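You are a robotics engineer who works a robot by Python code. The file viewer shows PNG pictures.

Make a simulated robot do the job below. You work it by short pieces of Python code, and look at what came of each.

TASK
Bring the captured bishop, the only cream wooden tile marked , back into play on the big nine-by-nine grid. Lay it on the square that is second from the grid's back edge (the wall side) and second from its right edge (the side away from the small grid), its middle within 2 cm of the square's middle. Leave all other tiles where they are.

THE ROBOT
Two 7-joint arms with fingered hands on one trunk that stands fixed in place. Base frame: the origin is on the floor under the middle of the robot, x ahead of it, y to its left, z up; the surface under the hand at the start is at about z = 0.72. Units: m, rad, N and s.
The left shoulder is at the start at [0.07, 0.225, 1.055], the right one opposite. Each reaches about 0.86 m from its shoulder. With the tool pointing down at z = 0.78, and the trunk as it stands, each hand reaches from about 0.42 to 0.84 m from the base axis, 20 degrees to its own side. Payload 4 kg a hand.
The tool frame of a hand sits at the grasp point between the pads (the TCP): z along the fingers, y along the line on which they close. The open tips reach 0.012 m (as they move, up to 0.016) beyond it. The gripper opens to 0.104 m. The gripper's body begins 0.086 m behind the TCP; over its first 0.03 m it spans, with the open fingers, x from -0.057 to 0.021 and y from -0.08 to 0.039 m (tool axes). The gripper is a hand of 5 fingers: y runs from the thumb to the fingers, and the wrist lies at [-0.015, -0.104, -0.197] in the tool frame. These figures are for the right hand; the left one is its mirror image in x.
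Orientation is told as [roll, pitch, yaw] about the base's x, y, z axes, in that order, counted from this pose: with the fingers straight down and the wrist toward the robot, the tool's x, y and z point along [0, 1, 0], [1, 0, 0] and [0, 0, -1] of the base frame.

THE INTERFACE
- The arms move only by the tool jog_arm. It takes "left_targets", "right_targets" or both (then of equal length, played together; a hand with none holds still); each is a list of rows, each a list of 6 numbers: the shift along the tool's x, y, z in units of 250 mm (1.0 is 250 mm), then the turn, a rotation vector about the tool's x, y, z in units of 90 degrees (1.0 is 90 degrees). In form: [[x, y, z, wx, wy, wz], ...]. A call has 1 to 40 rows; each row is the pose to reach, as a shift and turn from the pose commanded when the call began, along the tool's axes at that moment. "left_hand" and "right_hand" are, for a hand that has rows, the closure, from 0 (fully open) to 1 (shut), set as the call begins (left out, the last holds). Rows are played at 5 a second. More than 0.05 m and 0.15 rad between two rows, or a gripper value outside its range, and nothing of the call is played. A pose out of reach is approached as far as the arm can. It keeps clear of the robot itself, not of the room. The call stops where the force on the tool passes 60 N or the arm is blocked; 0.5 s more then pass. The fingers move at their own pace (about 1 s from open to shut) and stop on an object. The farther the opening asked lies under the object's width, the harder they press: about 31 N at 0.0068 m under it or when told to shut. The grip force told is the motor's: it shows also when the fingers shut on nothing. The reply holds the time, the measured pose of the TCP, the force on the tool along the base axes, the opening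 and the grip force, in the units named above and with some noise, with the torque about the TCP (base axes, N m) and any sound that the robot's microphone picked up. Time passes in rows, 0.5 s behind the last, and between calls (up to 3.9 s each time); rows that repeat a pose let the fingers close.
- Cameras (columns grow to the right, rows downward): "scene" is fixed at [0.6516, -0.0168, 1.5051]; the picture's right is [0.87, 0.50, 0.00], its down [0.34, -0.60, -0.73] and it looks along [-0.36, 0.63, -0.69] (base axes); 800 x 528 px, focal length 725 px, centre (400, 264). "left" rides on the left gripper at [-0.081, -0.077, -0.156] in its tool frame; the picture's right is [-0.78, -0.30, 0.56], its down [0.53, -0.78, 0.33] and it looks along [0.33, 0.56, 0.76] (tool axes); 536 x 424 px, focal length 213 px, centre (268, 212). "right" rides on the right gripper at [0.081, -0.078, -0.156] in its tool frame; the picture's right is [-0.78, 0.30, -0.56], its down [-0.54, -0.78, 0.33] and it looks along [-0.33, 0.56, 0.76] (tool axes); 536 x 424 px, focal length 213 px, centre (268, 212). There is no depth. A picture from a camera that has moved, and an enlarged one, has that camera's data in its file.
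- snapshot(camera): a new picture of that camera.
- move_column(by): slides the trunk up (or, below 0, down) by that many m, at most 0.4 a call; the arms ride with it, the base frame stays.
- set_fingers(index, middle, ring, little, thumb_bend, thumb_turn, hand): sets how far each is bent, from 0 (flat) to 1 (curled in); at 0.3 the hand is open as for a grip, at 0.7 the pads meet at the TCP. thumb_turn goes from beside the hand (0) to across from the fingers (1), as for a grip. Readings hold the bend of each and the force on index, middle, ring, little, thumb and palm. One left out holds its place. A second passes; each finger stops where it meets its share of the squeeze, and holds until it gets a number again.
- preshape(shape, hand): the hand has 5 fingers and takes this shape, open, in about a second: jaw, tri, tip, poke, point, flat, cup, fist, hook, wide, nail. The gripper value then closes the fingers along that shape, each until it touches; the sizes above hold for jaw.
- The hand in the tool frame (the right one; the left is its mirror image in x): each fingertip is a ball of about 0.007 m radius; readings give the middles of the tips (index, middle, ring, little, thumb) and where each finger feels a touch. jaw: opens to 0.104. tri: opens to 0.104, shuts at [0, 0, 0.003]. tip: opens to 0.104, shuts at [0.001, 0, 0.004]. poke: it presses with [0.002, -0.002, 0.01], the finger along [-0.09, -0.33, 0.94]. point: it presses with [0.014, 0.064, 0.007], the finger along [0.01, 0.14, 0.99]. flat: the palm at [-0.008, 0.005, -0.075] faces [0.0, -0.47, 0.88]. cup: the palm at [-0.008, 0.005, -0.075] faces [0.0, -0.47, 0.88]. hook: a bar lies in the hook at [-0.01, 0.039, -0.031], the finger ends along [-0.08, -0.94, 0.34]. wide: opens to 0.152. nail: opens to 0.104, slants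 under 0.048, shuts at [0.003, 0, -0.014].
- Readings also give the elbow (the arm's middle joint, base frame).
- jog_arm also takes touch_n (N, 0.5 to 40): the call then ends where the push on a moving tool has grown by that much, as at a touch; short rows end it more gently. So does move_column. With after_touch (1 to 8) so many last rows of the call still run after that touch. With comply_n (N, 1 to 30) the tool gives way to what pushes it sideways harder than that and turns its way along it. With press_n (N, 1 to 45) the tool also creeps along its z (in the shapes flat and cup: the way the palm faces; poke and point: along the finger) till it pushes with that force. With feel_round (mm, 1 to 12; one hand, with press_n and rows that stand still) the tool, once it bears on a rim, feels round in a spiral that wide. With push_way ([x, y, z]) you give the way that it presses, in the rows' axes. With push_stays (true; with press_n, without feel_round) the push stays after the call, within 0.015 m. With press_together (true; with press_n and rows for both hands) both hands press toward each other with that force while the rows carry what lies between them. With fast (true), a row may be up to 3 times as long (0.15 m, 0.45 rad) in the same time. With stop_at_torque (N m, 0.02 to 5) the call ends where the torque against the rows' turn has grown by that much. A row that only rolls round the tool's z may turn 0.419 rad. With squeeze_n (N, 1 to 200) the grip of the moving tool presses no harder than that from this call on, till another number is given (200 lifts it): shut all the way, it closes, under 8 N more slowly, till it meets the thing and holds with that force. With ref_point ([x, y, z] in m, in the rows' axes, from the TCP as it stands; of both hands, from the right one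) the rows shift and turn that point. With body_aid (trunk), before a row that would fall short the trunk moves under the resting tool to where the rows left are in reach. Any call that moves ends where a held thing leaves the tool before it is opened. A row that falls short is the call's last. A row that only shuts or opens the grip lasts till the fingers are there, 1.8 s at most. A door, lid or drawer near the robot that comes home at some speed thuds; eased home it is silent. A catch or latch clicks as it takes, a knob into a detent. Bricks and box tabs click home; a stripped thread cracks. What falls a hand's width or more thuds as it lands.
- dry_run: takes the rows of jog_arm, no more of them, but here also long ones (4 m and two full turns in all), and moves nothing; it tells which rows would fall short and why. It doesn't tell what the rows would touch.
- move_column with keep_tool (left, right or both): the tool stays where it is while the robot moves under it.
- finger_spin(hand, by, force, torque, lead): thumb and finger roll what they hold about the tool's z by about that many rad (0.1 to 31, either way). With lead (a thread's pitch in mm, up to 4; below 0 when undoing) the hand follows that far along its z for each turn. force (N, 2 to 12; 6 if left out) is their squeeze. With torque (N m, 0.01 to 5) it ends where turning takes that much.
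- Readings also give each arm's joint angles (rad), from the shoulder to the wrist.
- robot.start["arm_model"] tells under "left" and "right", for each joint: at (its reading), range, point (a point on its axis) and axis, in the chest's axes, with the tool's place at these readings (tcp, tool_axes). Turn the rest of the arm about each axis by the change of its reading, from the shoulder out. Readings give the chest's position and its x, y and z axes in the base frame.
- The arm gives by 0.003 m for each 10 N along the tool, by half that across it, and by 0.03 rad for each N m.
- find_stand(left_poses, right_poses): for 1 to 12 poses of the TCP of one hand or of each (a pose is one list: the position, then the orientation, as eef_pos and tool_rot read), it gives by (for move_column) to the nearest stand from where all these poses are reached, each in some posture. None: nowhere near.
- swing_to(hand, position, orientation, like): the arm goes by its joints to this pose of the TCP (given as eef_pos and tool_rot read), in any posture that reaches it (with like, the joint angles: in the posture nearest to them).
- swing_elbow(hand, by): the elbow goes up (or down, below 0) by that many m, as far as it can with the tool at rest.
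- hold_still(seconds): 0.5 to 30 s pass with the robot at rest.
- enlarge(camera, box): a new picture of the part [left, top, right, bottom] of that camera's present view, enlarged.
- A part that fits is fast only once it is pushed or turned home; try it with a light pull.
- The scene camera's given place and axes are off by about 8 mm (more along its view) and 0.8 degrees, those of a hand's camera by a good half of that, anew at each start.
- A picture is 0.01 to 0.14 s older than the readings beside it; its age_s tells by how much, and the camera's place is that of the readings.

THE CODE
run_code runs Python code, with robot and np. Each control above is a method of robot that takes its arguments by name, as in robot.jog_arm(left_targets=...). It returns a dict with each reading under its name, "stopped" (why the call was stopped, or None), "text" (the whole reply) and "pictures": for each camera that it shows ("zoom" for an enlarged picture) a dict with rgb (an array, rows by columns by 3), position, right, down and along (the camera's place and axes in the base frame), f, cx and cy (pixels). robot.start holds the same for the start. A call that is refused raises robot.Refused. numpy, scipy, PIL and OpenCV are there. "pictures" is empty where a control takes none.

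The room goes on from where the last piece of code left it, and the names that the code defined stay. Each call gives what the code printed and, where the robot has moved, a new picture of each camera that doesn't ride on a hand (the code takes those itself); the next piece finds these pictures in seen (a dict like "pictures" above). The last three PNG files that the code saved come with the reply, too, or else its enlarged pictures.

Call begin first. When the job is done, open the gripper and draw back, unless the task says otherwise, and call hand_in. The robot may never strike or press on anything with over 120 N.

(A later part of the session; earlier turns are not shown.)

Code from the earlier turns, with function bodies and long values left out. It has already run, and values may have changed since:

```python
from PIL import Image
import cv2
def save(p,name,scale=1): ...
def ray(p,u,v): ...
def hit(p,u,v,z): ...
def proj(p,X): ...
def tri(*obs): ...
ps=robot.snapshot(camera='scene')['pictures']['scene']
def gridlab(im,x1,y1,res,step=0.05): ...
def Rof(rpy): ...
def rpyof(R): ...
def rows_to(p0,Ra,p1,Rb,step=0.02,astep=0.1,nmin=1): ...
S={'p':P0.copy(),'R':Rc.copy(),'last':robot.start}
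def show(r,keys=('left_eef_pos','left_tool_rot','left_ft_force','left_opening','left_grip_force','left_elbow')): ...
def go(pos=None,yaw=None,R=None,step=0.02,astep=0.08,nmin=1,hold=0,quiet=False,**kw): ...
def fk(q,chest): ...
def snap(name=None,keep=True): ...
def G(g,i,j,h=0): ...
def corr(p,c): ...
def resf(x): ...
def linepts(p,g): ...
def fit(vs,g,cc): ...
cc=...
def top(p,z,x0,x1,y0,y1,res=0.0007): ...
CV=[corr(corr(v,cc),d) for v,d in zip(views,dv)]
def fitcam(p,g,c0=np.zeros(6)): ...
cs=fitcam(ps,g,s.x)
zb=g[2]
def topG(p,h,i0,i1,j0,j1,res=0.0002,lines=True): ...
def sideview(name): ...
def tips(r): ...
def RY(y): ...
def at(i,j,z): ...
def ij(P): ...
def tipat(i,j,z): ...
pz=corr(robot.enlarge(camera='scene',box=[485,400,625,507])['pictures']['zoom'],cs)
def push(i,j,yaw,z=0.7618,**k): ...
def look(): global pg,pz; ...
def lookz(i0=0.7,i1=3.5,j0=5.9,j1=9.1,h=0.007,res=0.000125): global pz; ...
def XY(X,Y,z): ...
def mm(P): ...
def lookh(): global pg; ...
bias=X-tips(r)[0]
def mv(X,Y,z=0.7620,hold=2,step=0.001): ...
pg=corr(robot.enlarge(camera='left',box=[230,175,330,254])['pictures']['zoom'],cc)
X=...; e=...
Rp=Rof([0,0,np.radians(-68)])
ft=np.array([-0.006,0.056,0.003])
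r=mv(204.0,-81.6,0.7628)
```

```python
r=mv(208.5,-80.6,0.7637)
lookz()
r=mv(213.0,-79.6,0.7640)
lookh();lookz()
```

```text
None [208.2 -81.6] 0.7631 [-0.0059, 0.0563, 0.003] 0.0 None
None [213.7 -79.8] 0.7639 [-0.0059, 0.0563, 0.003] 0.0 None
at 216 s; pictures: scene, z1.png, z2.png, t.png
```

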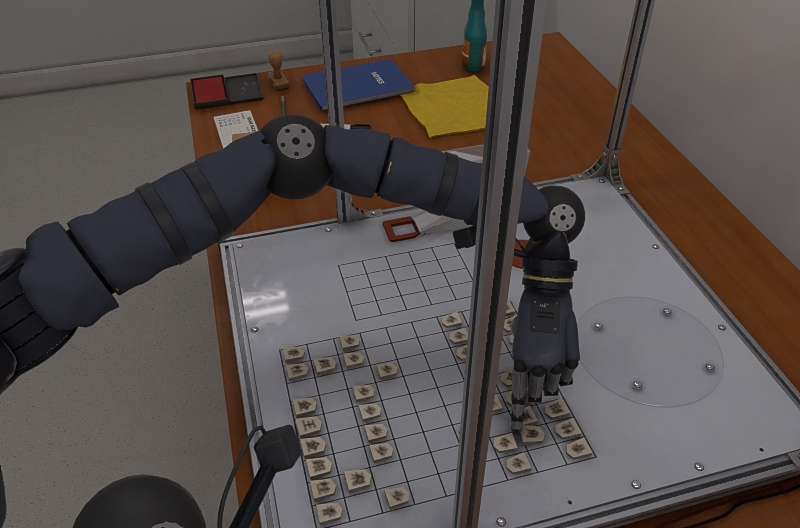

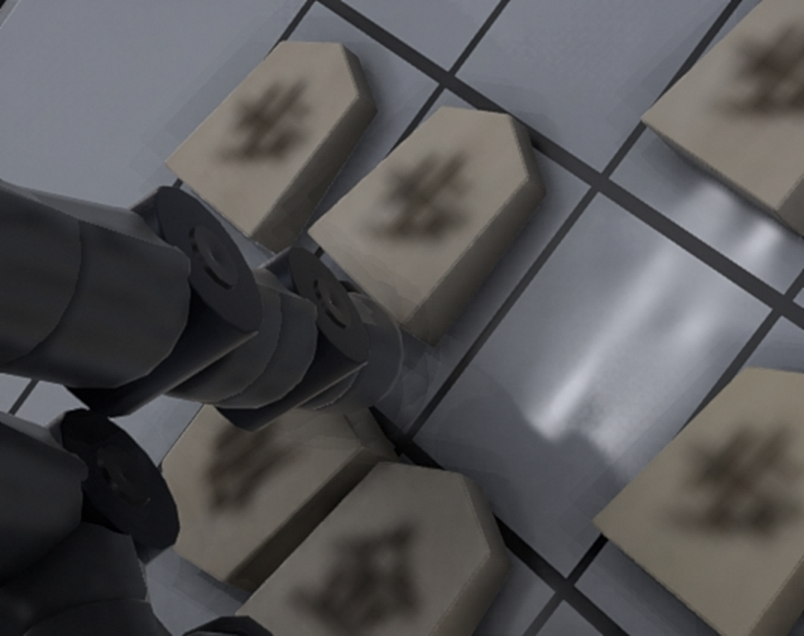

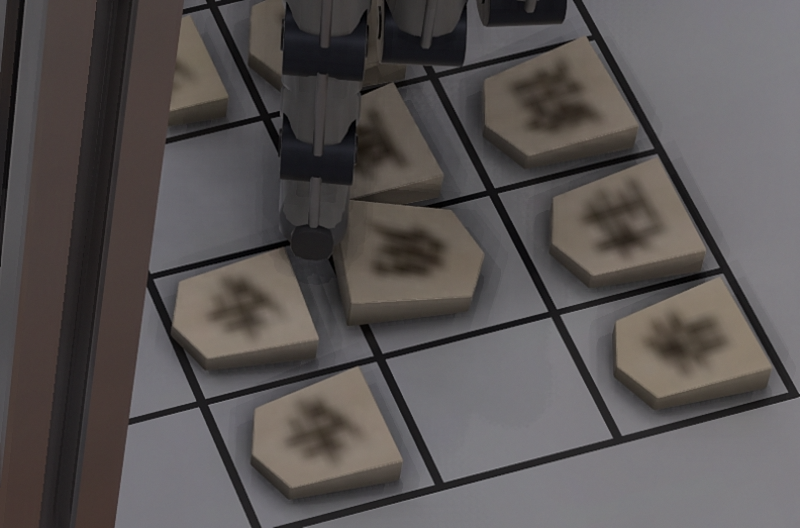

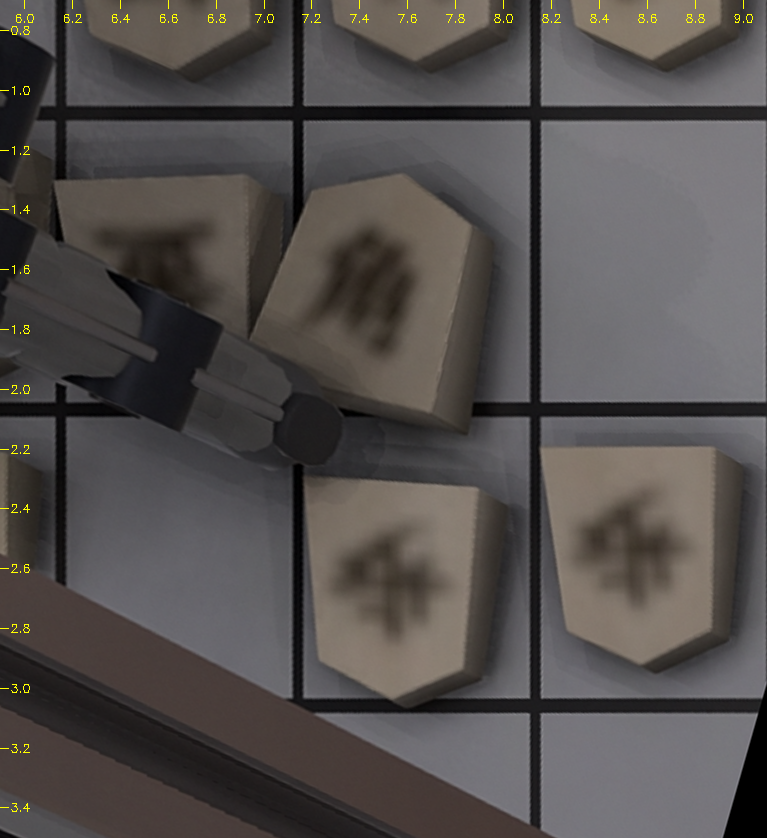

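```python
r=mv(221.5,-80.6,0.7643,hold=0)
r=mv(222.2,-77.5,0.7635)
lookh();lookz()
```

```text
None [221.6 -80.8] 0.7651 [-0.0059, 0.0563, 0.003] 0.1 None
None [223. -78.] 0.7632 [-0.0059, 0.0563, 0.003] 0.0 None
at 219 s; pictures: scene, z1.png, z2.png, t.png
```

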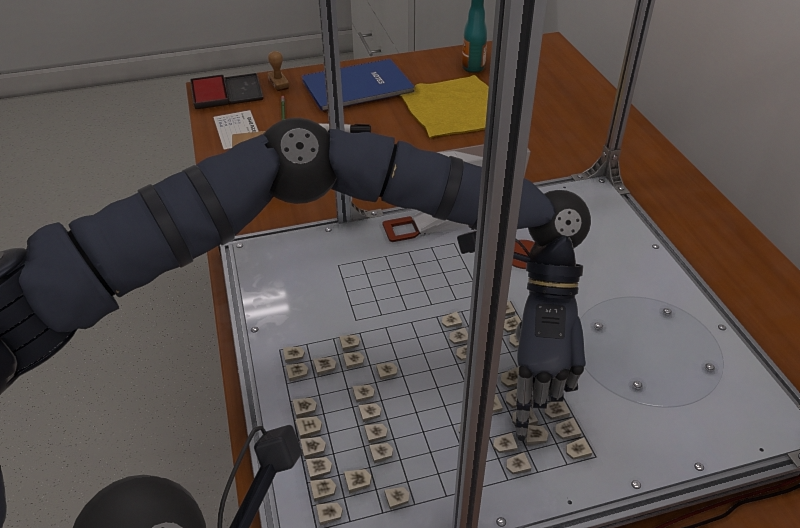

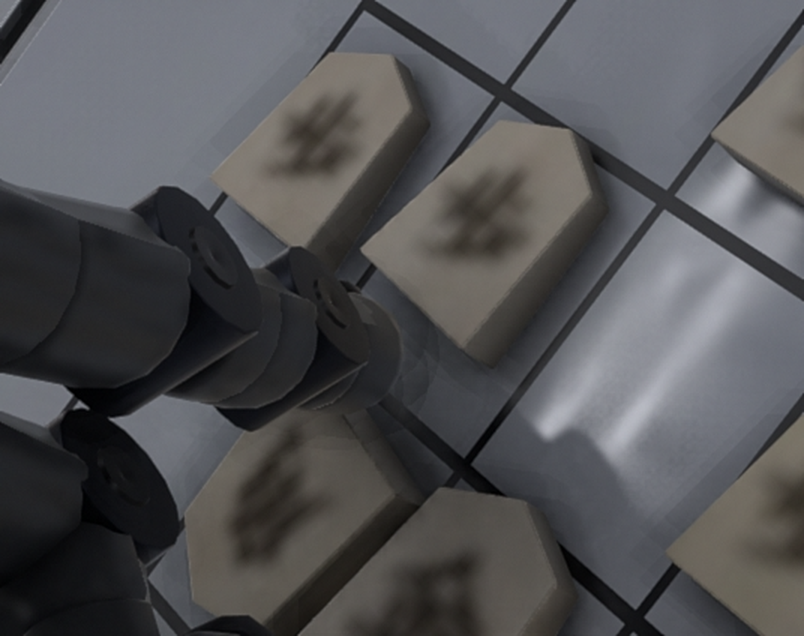

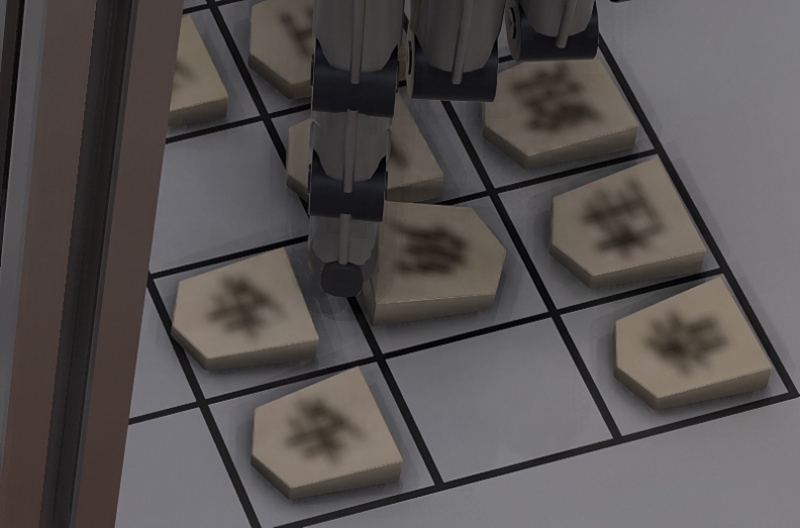

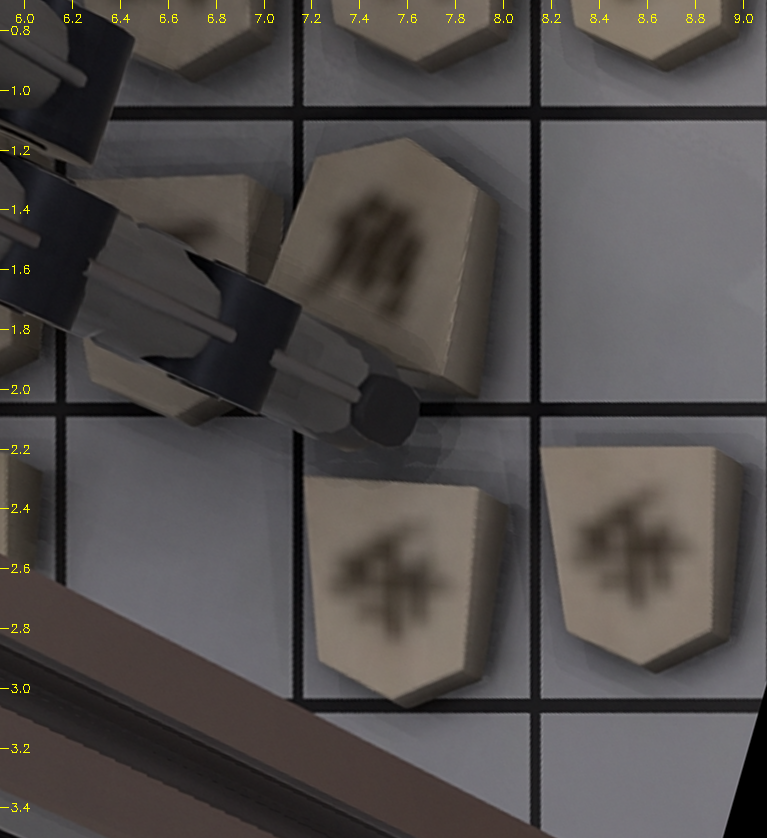

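```python
r=mv(223.0,-79.5,0.7638,hold=0)
r=mv(229.5,-80.3,0.7638,hold=0)
r=mv(230.5,-76.2,0.7633)
lookz()
r=mv(230.0,-78.5,0.7640,hold=0)
r=mv(230.0,-78.5,0.81,step=0.006)
lookz()
```

```text
None [221.2 -79.9] 0.764 [-0.0059, 0.0563, 0.003] 0.0 None
None [229.7 -79.7] 0.7645 [-0.0059, 0.0563, 0.003] 0.0 None
None [230.4 -76. ] 0.7633 [-0.0059, 0.0563, 0.003] 0.1 None
None [230.9 -77.8] 0.764 [-0.0059, 0.0563, 0.003] 0.0 None
None [230.7 -79. ] 0.8091 [-0.0059, 0.0563, 0.003] 0.0 None
at 226 s; pictures: scene, z2.png, t.png
```

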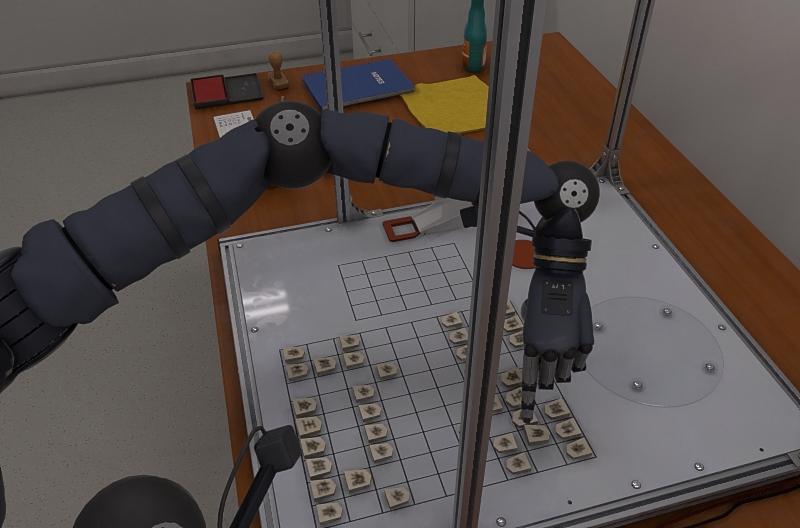

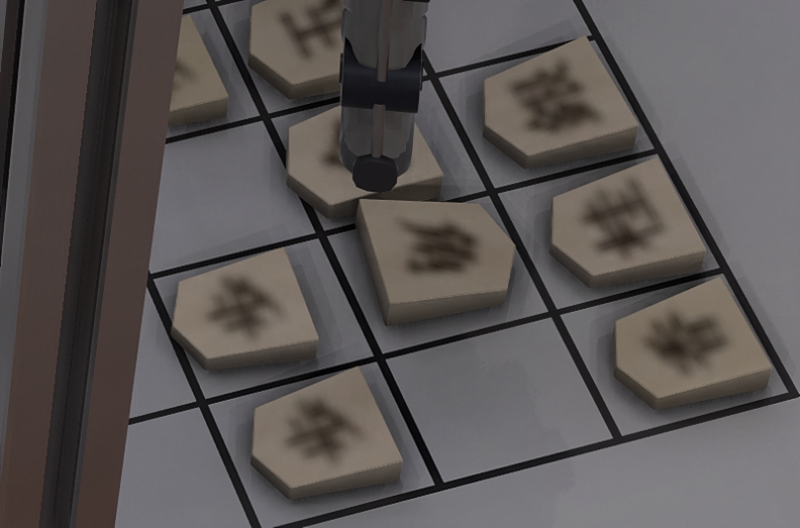

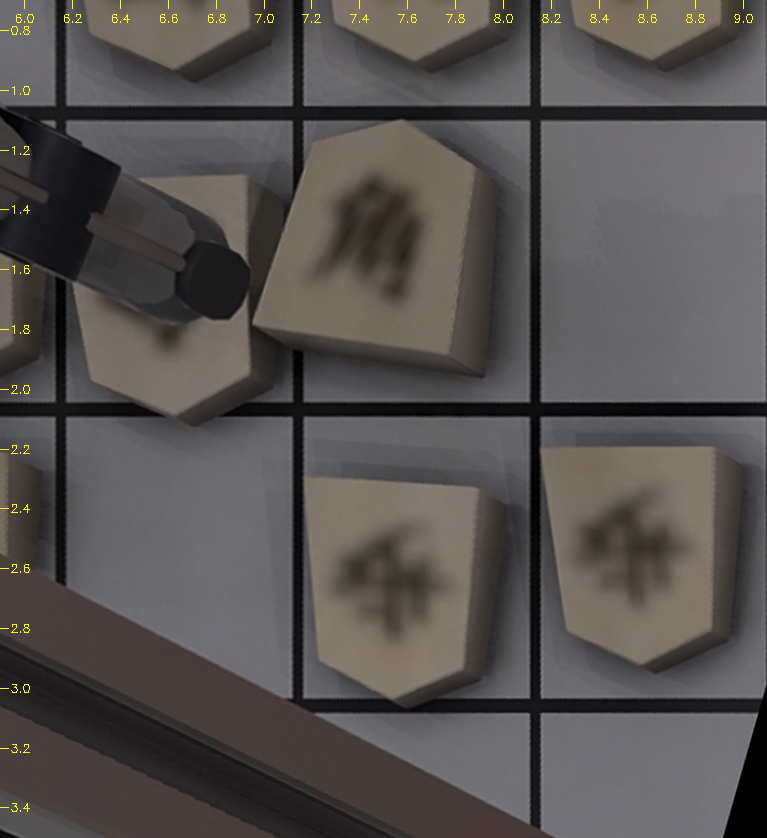

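```python
r=go(S['p']+[0,0,0.06],step=0.012)
r=robot.preshape(shape='jaw',hand='left')
r=go([0.44,0.53,0.92],yaw=-20,left_hand=0.0)
r=robot.move_column(by=0.068,keep_tool='left');show(r);print(r['right_eef_pos']);S['p']=np.array(r['left_eef_pos'])
r=go([0.37,0.52,0.96],yaw=45,hold=4)
print(r['left_fingertips'])
pf=corr(snap('l.png',keep=False),cc)
sc=corr(robot.snapshot(camera='scene')['pictures']['scene'],cs)
A=topG(corr(ps,cs),0.007,-0.3,9.3,-0.3,9.3,0.0006,False);B=topG(sc,0.007,-0.3,9.3,-0.3,9.3,0.0006,False)
A2=topG(CV[1],0.007,-0.3,9.3,-0.3,9.3,0.0006,False);B2=topG(pf,0.007,-0.3,9.3,-0.3,9.3,0.0006,False)
Image.fromarray(np.vstack([np.hstack([A,B,np.clip(cv2.absdiff(A,B).astype(int)*3,0,255).astype(np.uint8)]),np.hstack([A2,B2,np.clip(cv2.absdiff(A2,B2).astype(int)*3,0,255).astype(np.uint8)])])).save('cmp.png')
pz=corr(robot.enlarge(camera='scene',box=[465,392,597,479])['pictures']['zoom'],cs);save(pz,'z2.png')
Cn=np.array([hit(pz,*t,zb+h) for t,h in (((358,199),.008),((391,303),.008),((507,289),.0055),((514,245),.005),((479,203),.0055))])
Q=mm(Cn);x,y=Q.T;cr=x*np.roll(y,-1)-np.roll(x,-1)*y;cen=np.array([((x+np.roll(x,-1))*cr).sum(),((y+np.roll(y,-1))*cr).sum()])/(3*cr.sum())
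print(Q,'centroid offset mm',cen-[7.5*29.9,-1.5*37.4])
```

```text
stopped: None | t 227.1 | eef_pos=[0.5152, 0.544, 0.8732] tool_rot=[0.001, -0.001, -1.185] ft_force=[-0.6, 0.4, -0.2] opening=0.0595 grip_force=0.0 elbow=[0.2104, 0.5096, 1.0785]
stopped: None | t 230.9 | eef_pos=[0.4409, 0.5314, 0.9199] tool_rot=[0.007, 0.001, -0.346] ft_force=[0.8, -1.6, -0.5] opening=0.0961 grip_force=0.1 elbow=[0.0909, 0.5526, 0.945]
stopped: None | t 232.6 | eef_pos=[0.4415, 0.5299, 0.9186] tool_rot=[0.007, 0.003, -0.348] ft_force=[0.1, -0.3, -0.8] opening=0.0961 grip_force=0.0 elbow=[0.0842, 0.5359, 0.9515]
[0.5328, 0.0979, 0.9856]
stopped: None | t 236.4 | eef_pos=[0.3684, 0.52, 0.9608] tool_rot=[-0.003, -0.005, 0.782] ft_force=[-0.5, -0.3, -0.1] opening=0.0961 grip_force=0.1 elbow=[0.0561, 0.5416, 0.9644]
[[-0.0059, 0.0563, 0.003], [0.0111, 0.059, 0.0038], [0.0282, 0.0592, 0.0003], [0.0434, 0.0571, -0.0188], [0.0005, -0.0591, 0.0012]]
[[208.3 -67.3]
 [232.8 -70.6]
 [234.6 -46.3]
 [225.2 -40.5]
 [214.3 -43.3]] centroid offset mm [-1.6614 -0.1061]
at 238 s; pictures: scene, l.png, cmp.png, z2.png
```

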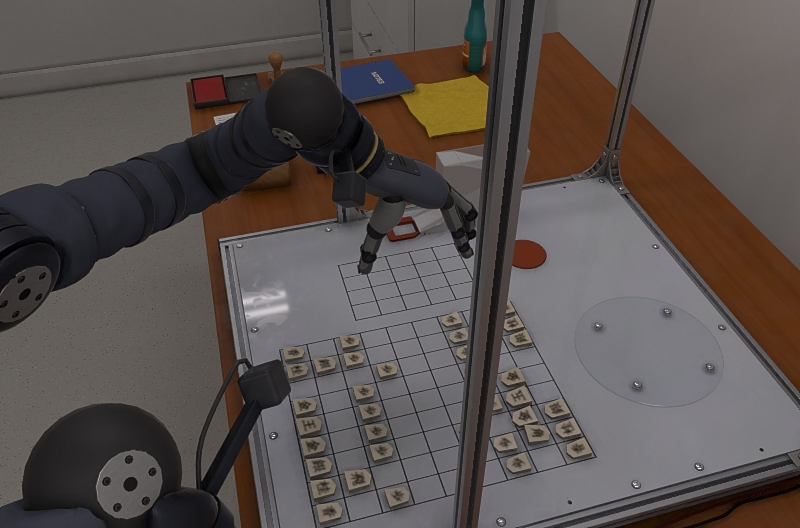

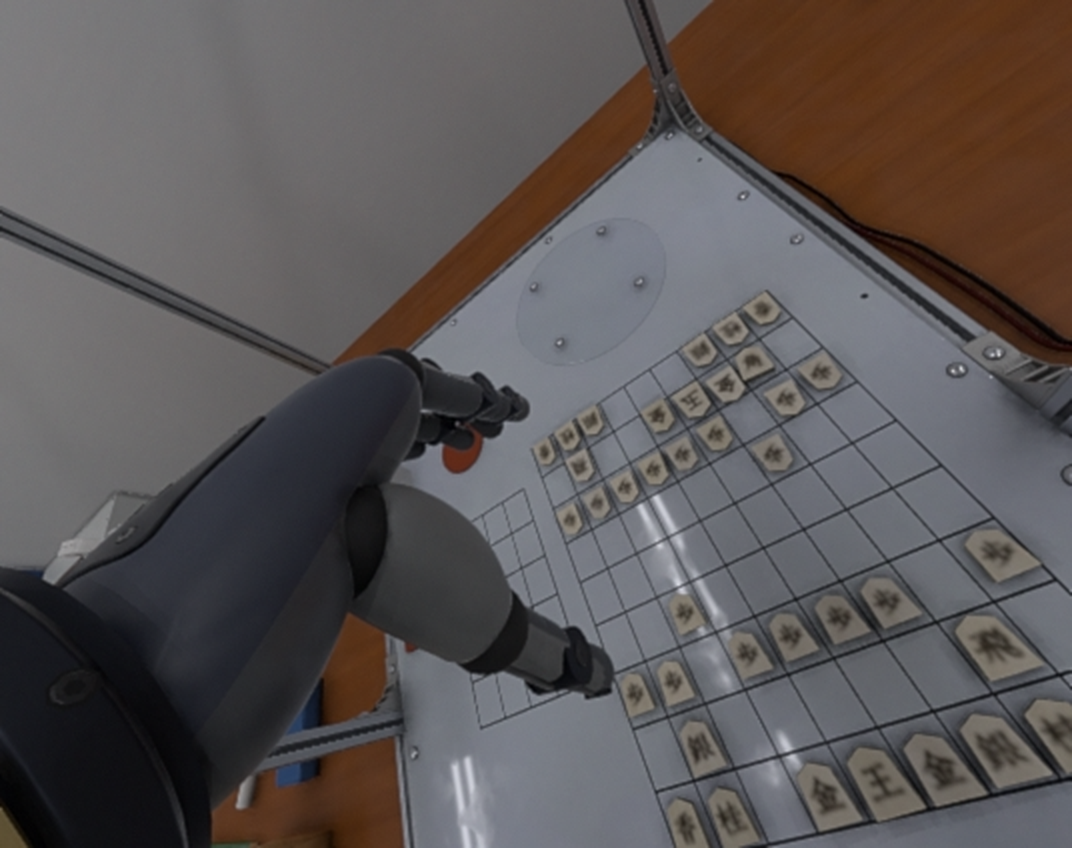

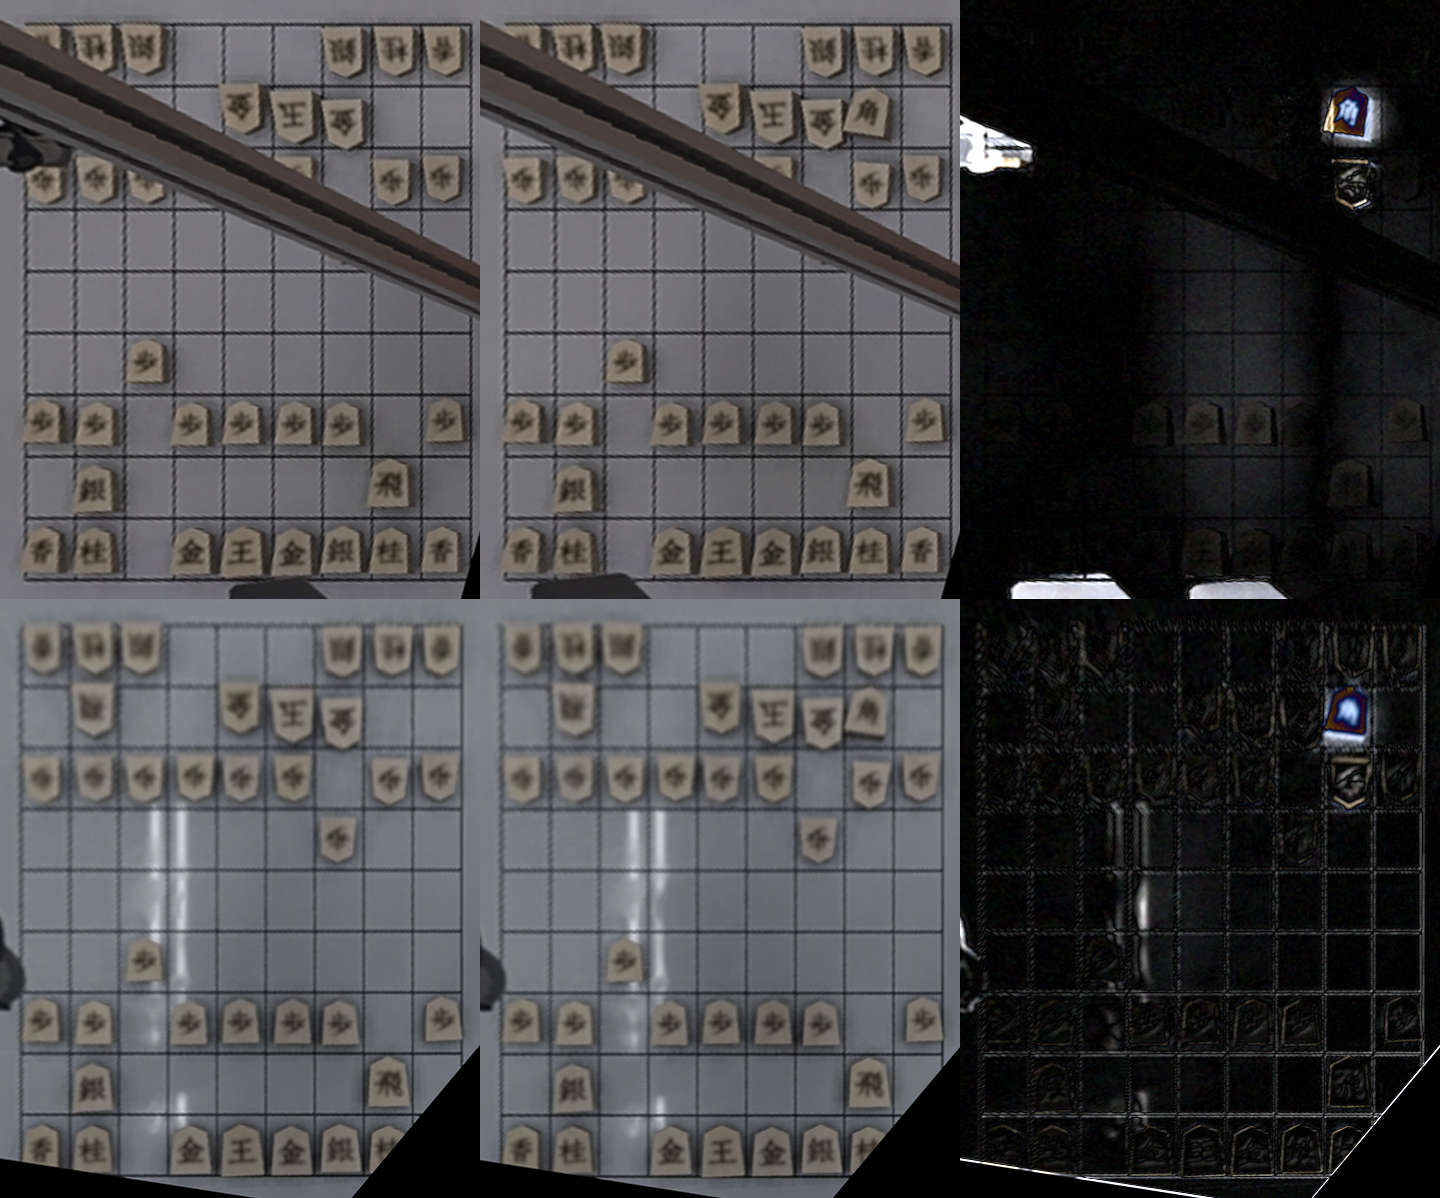

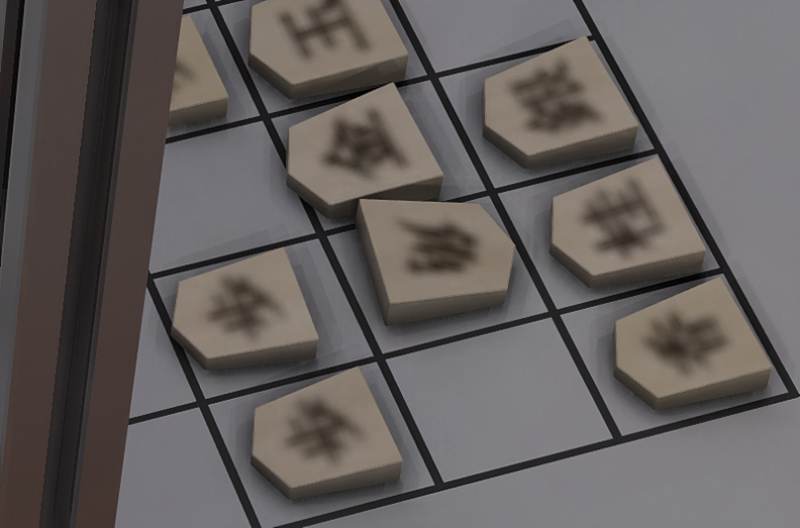

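Request:
hand_in()

```text
Handed in.
```

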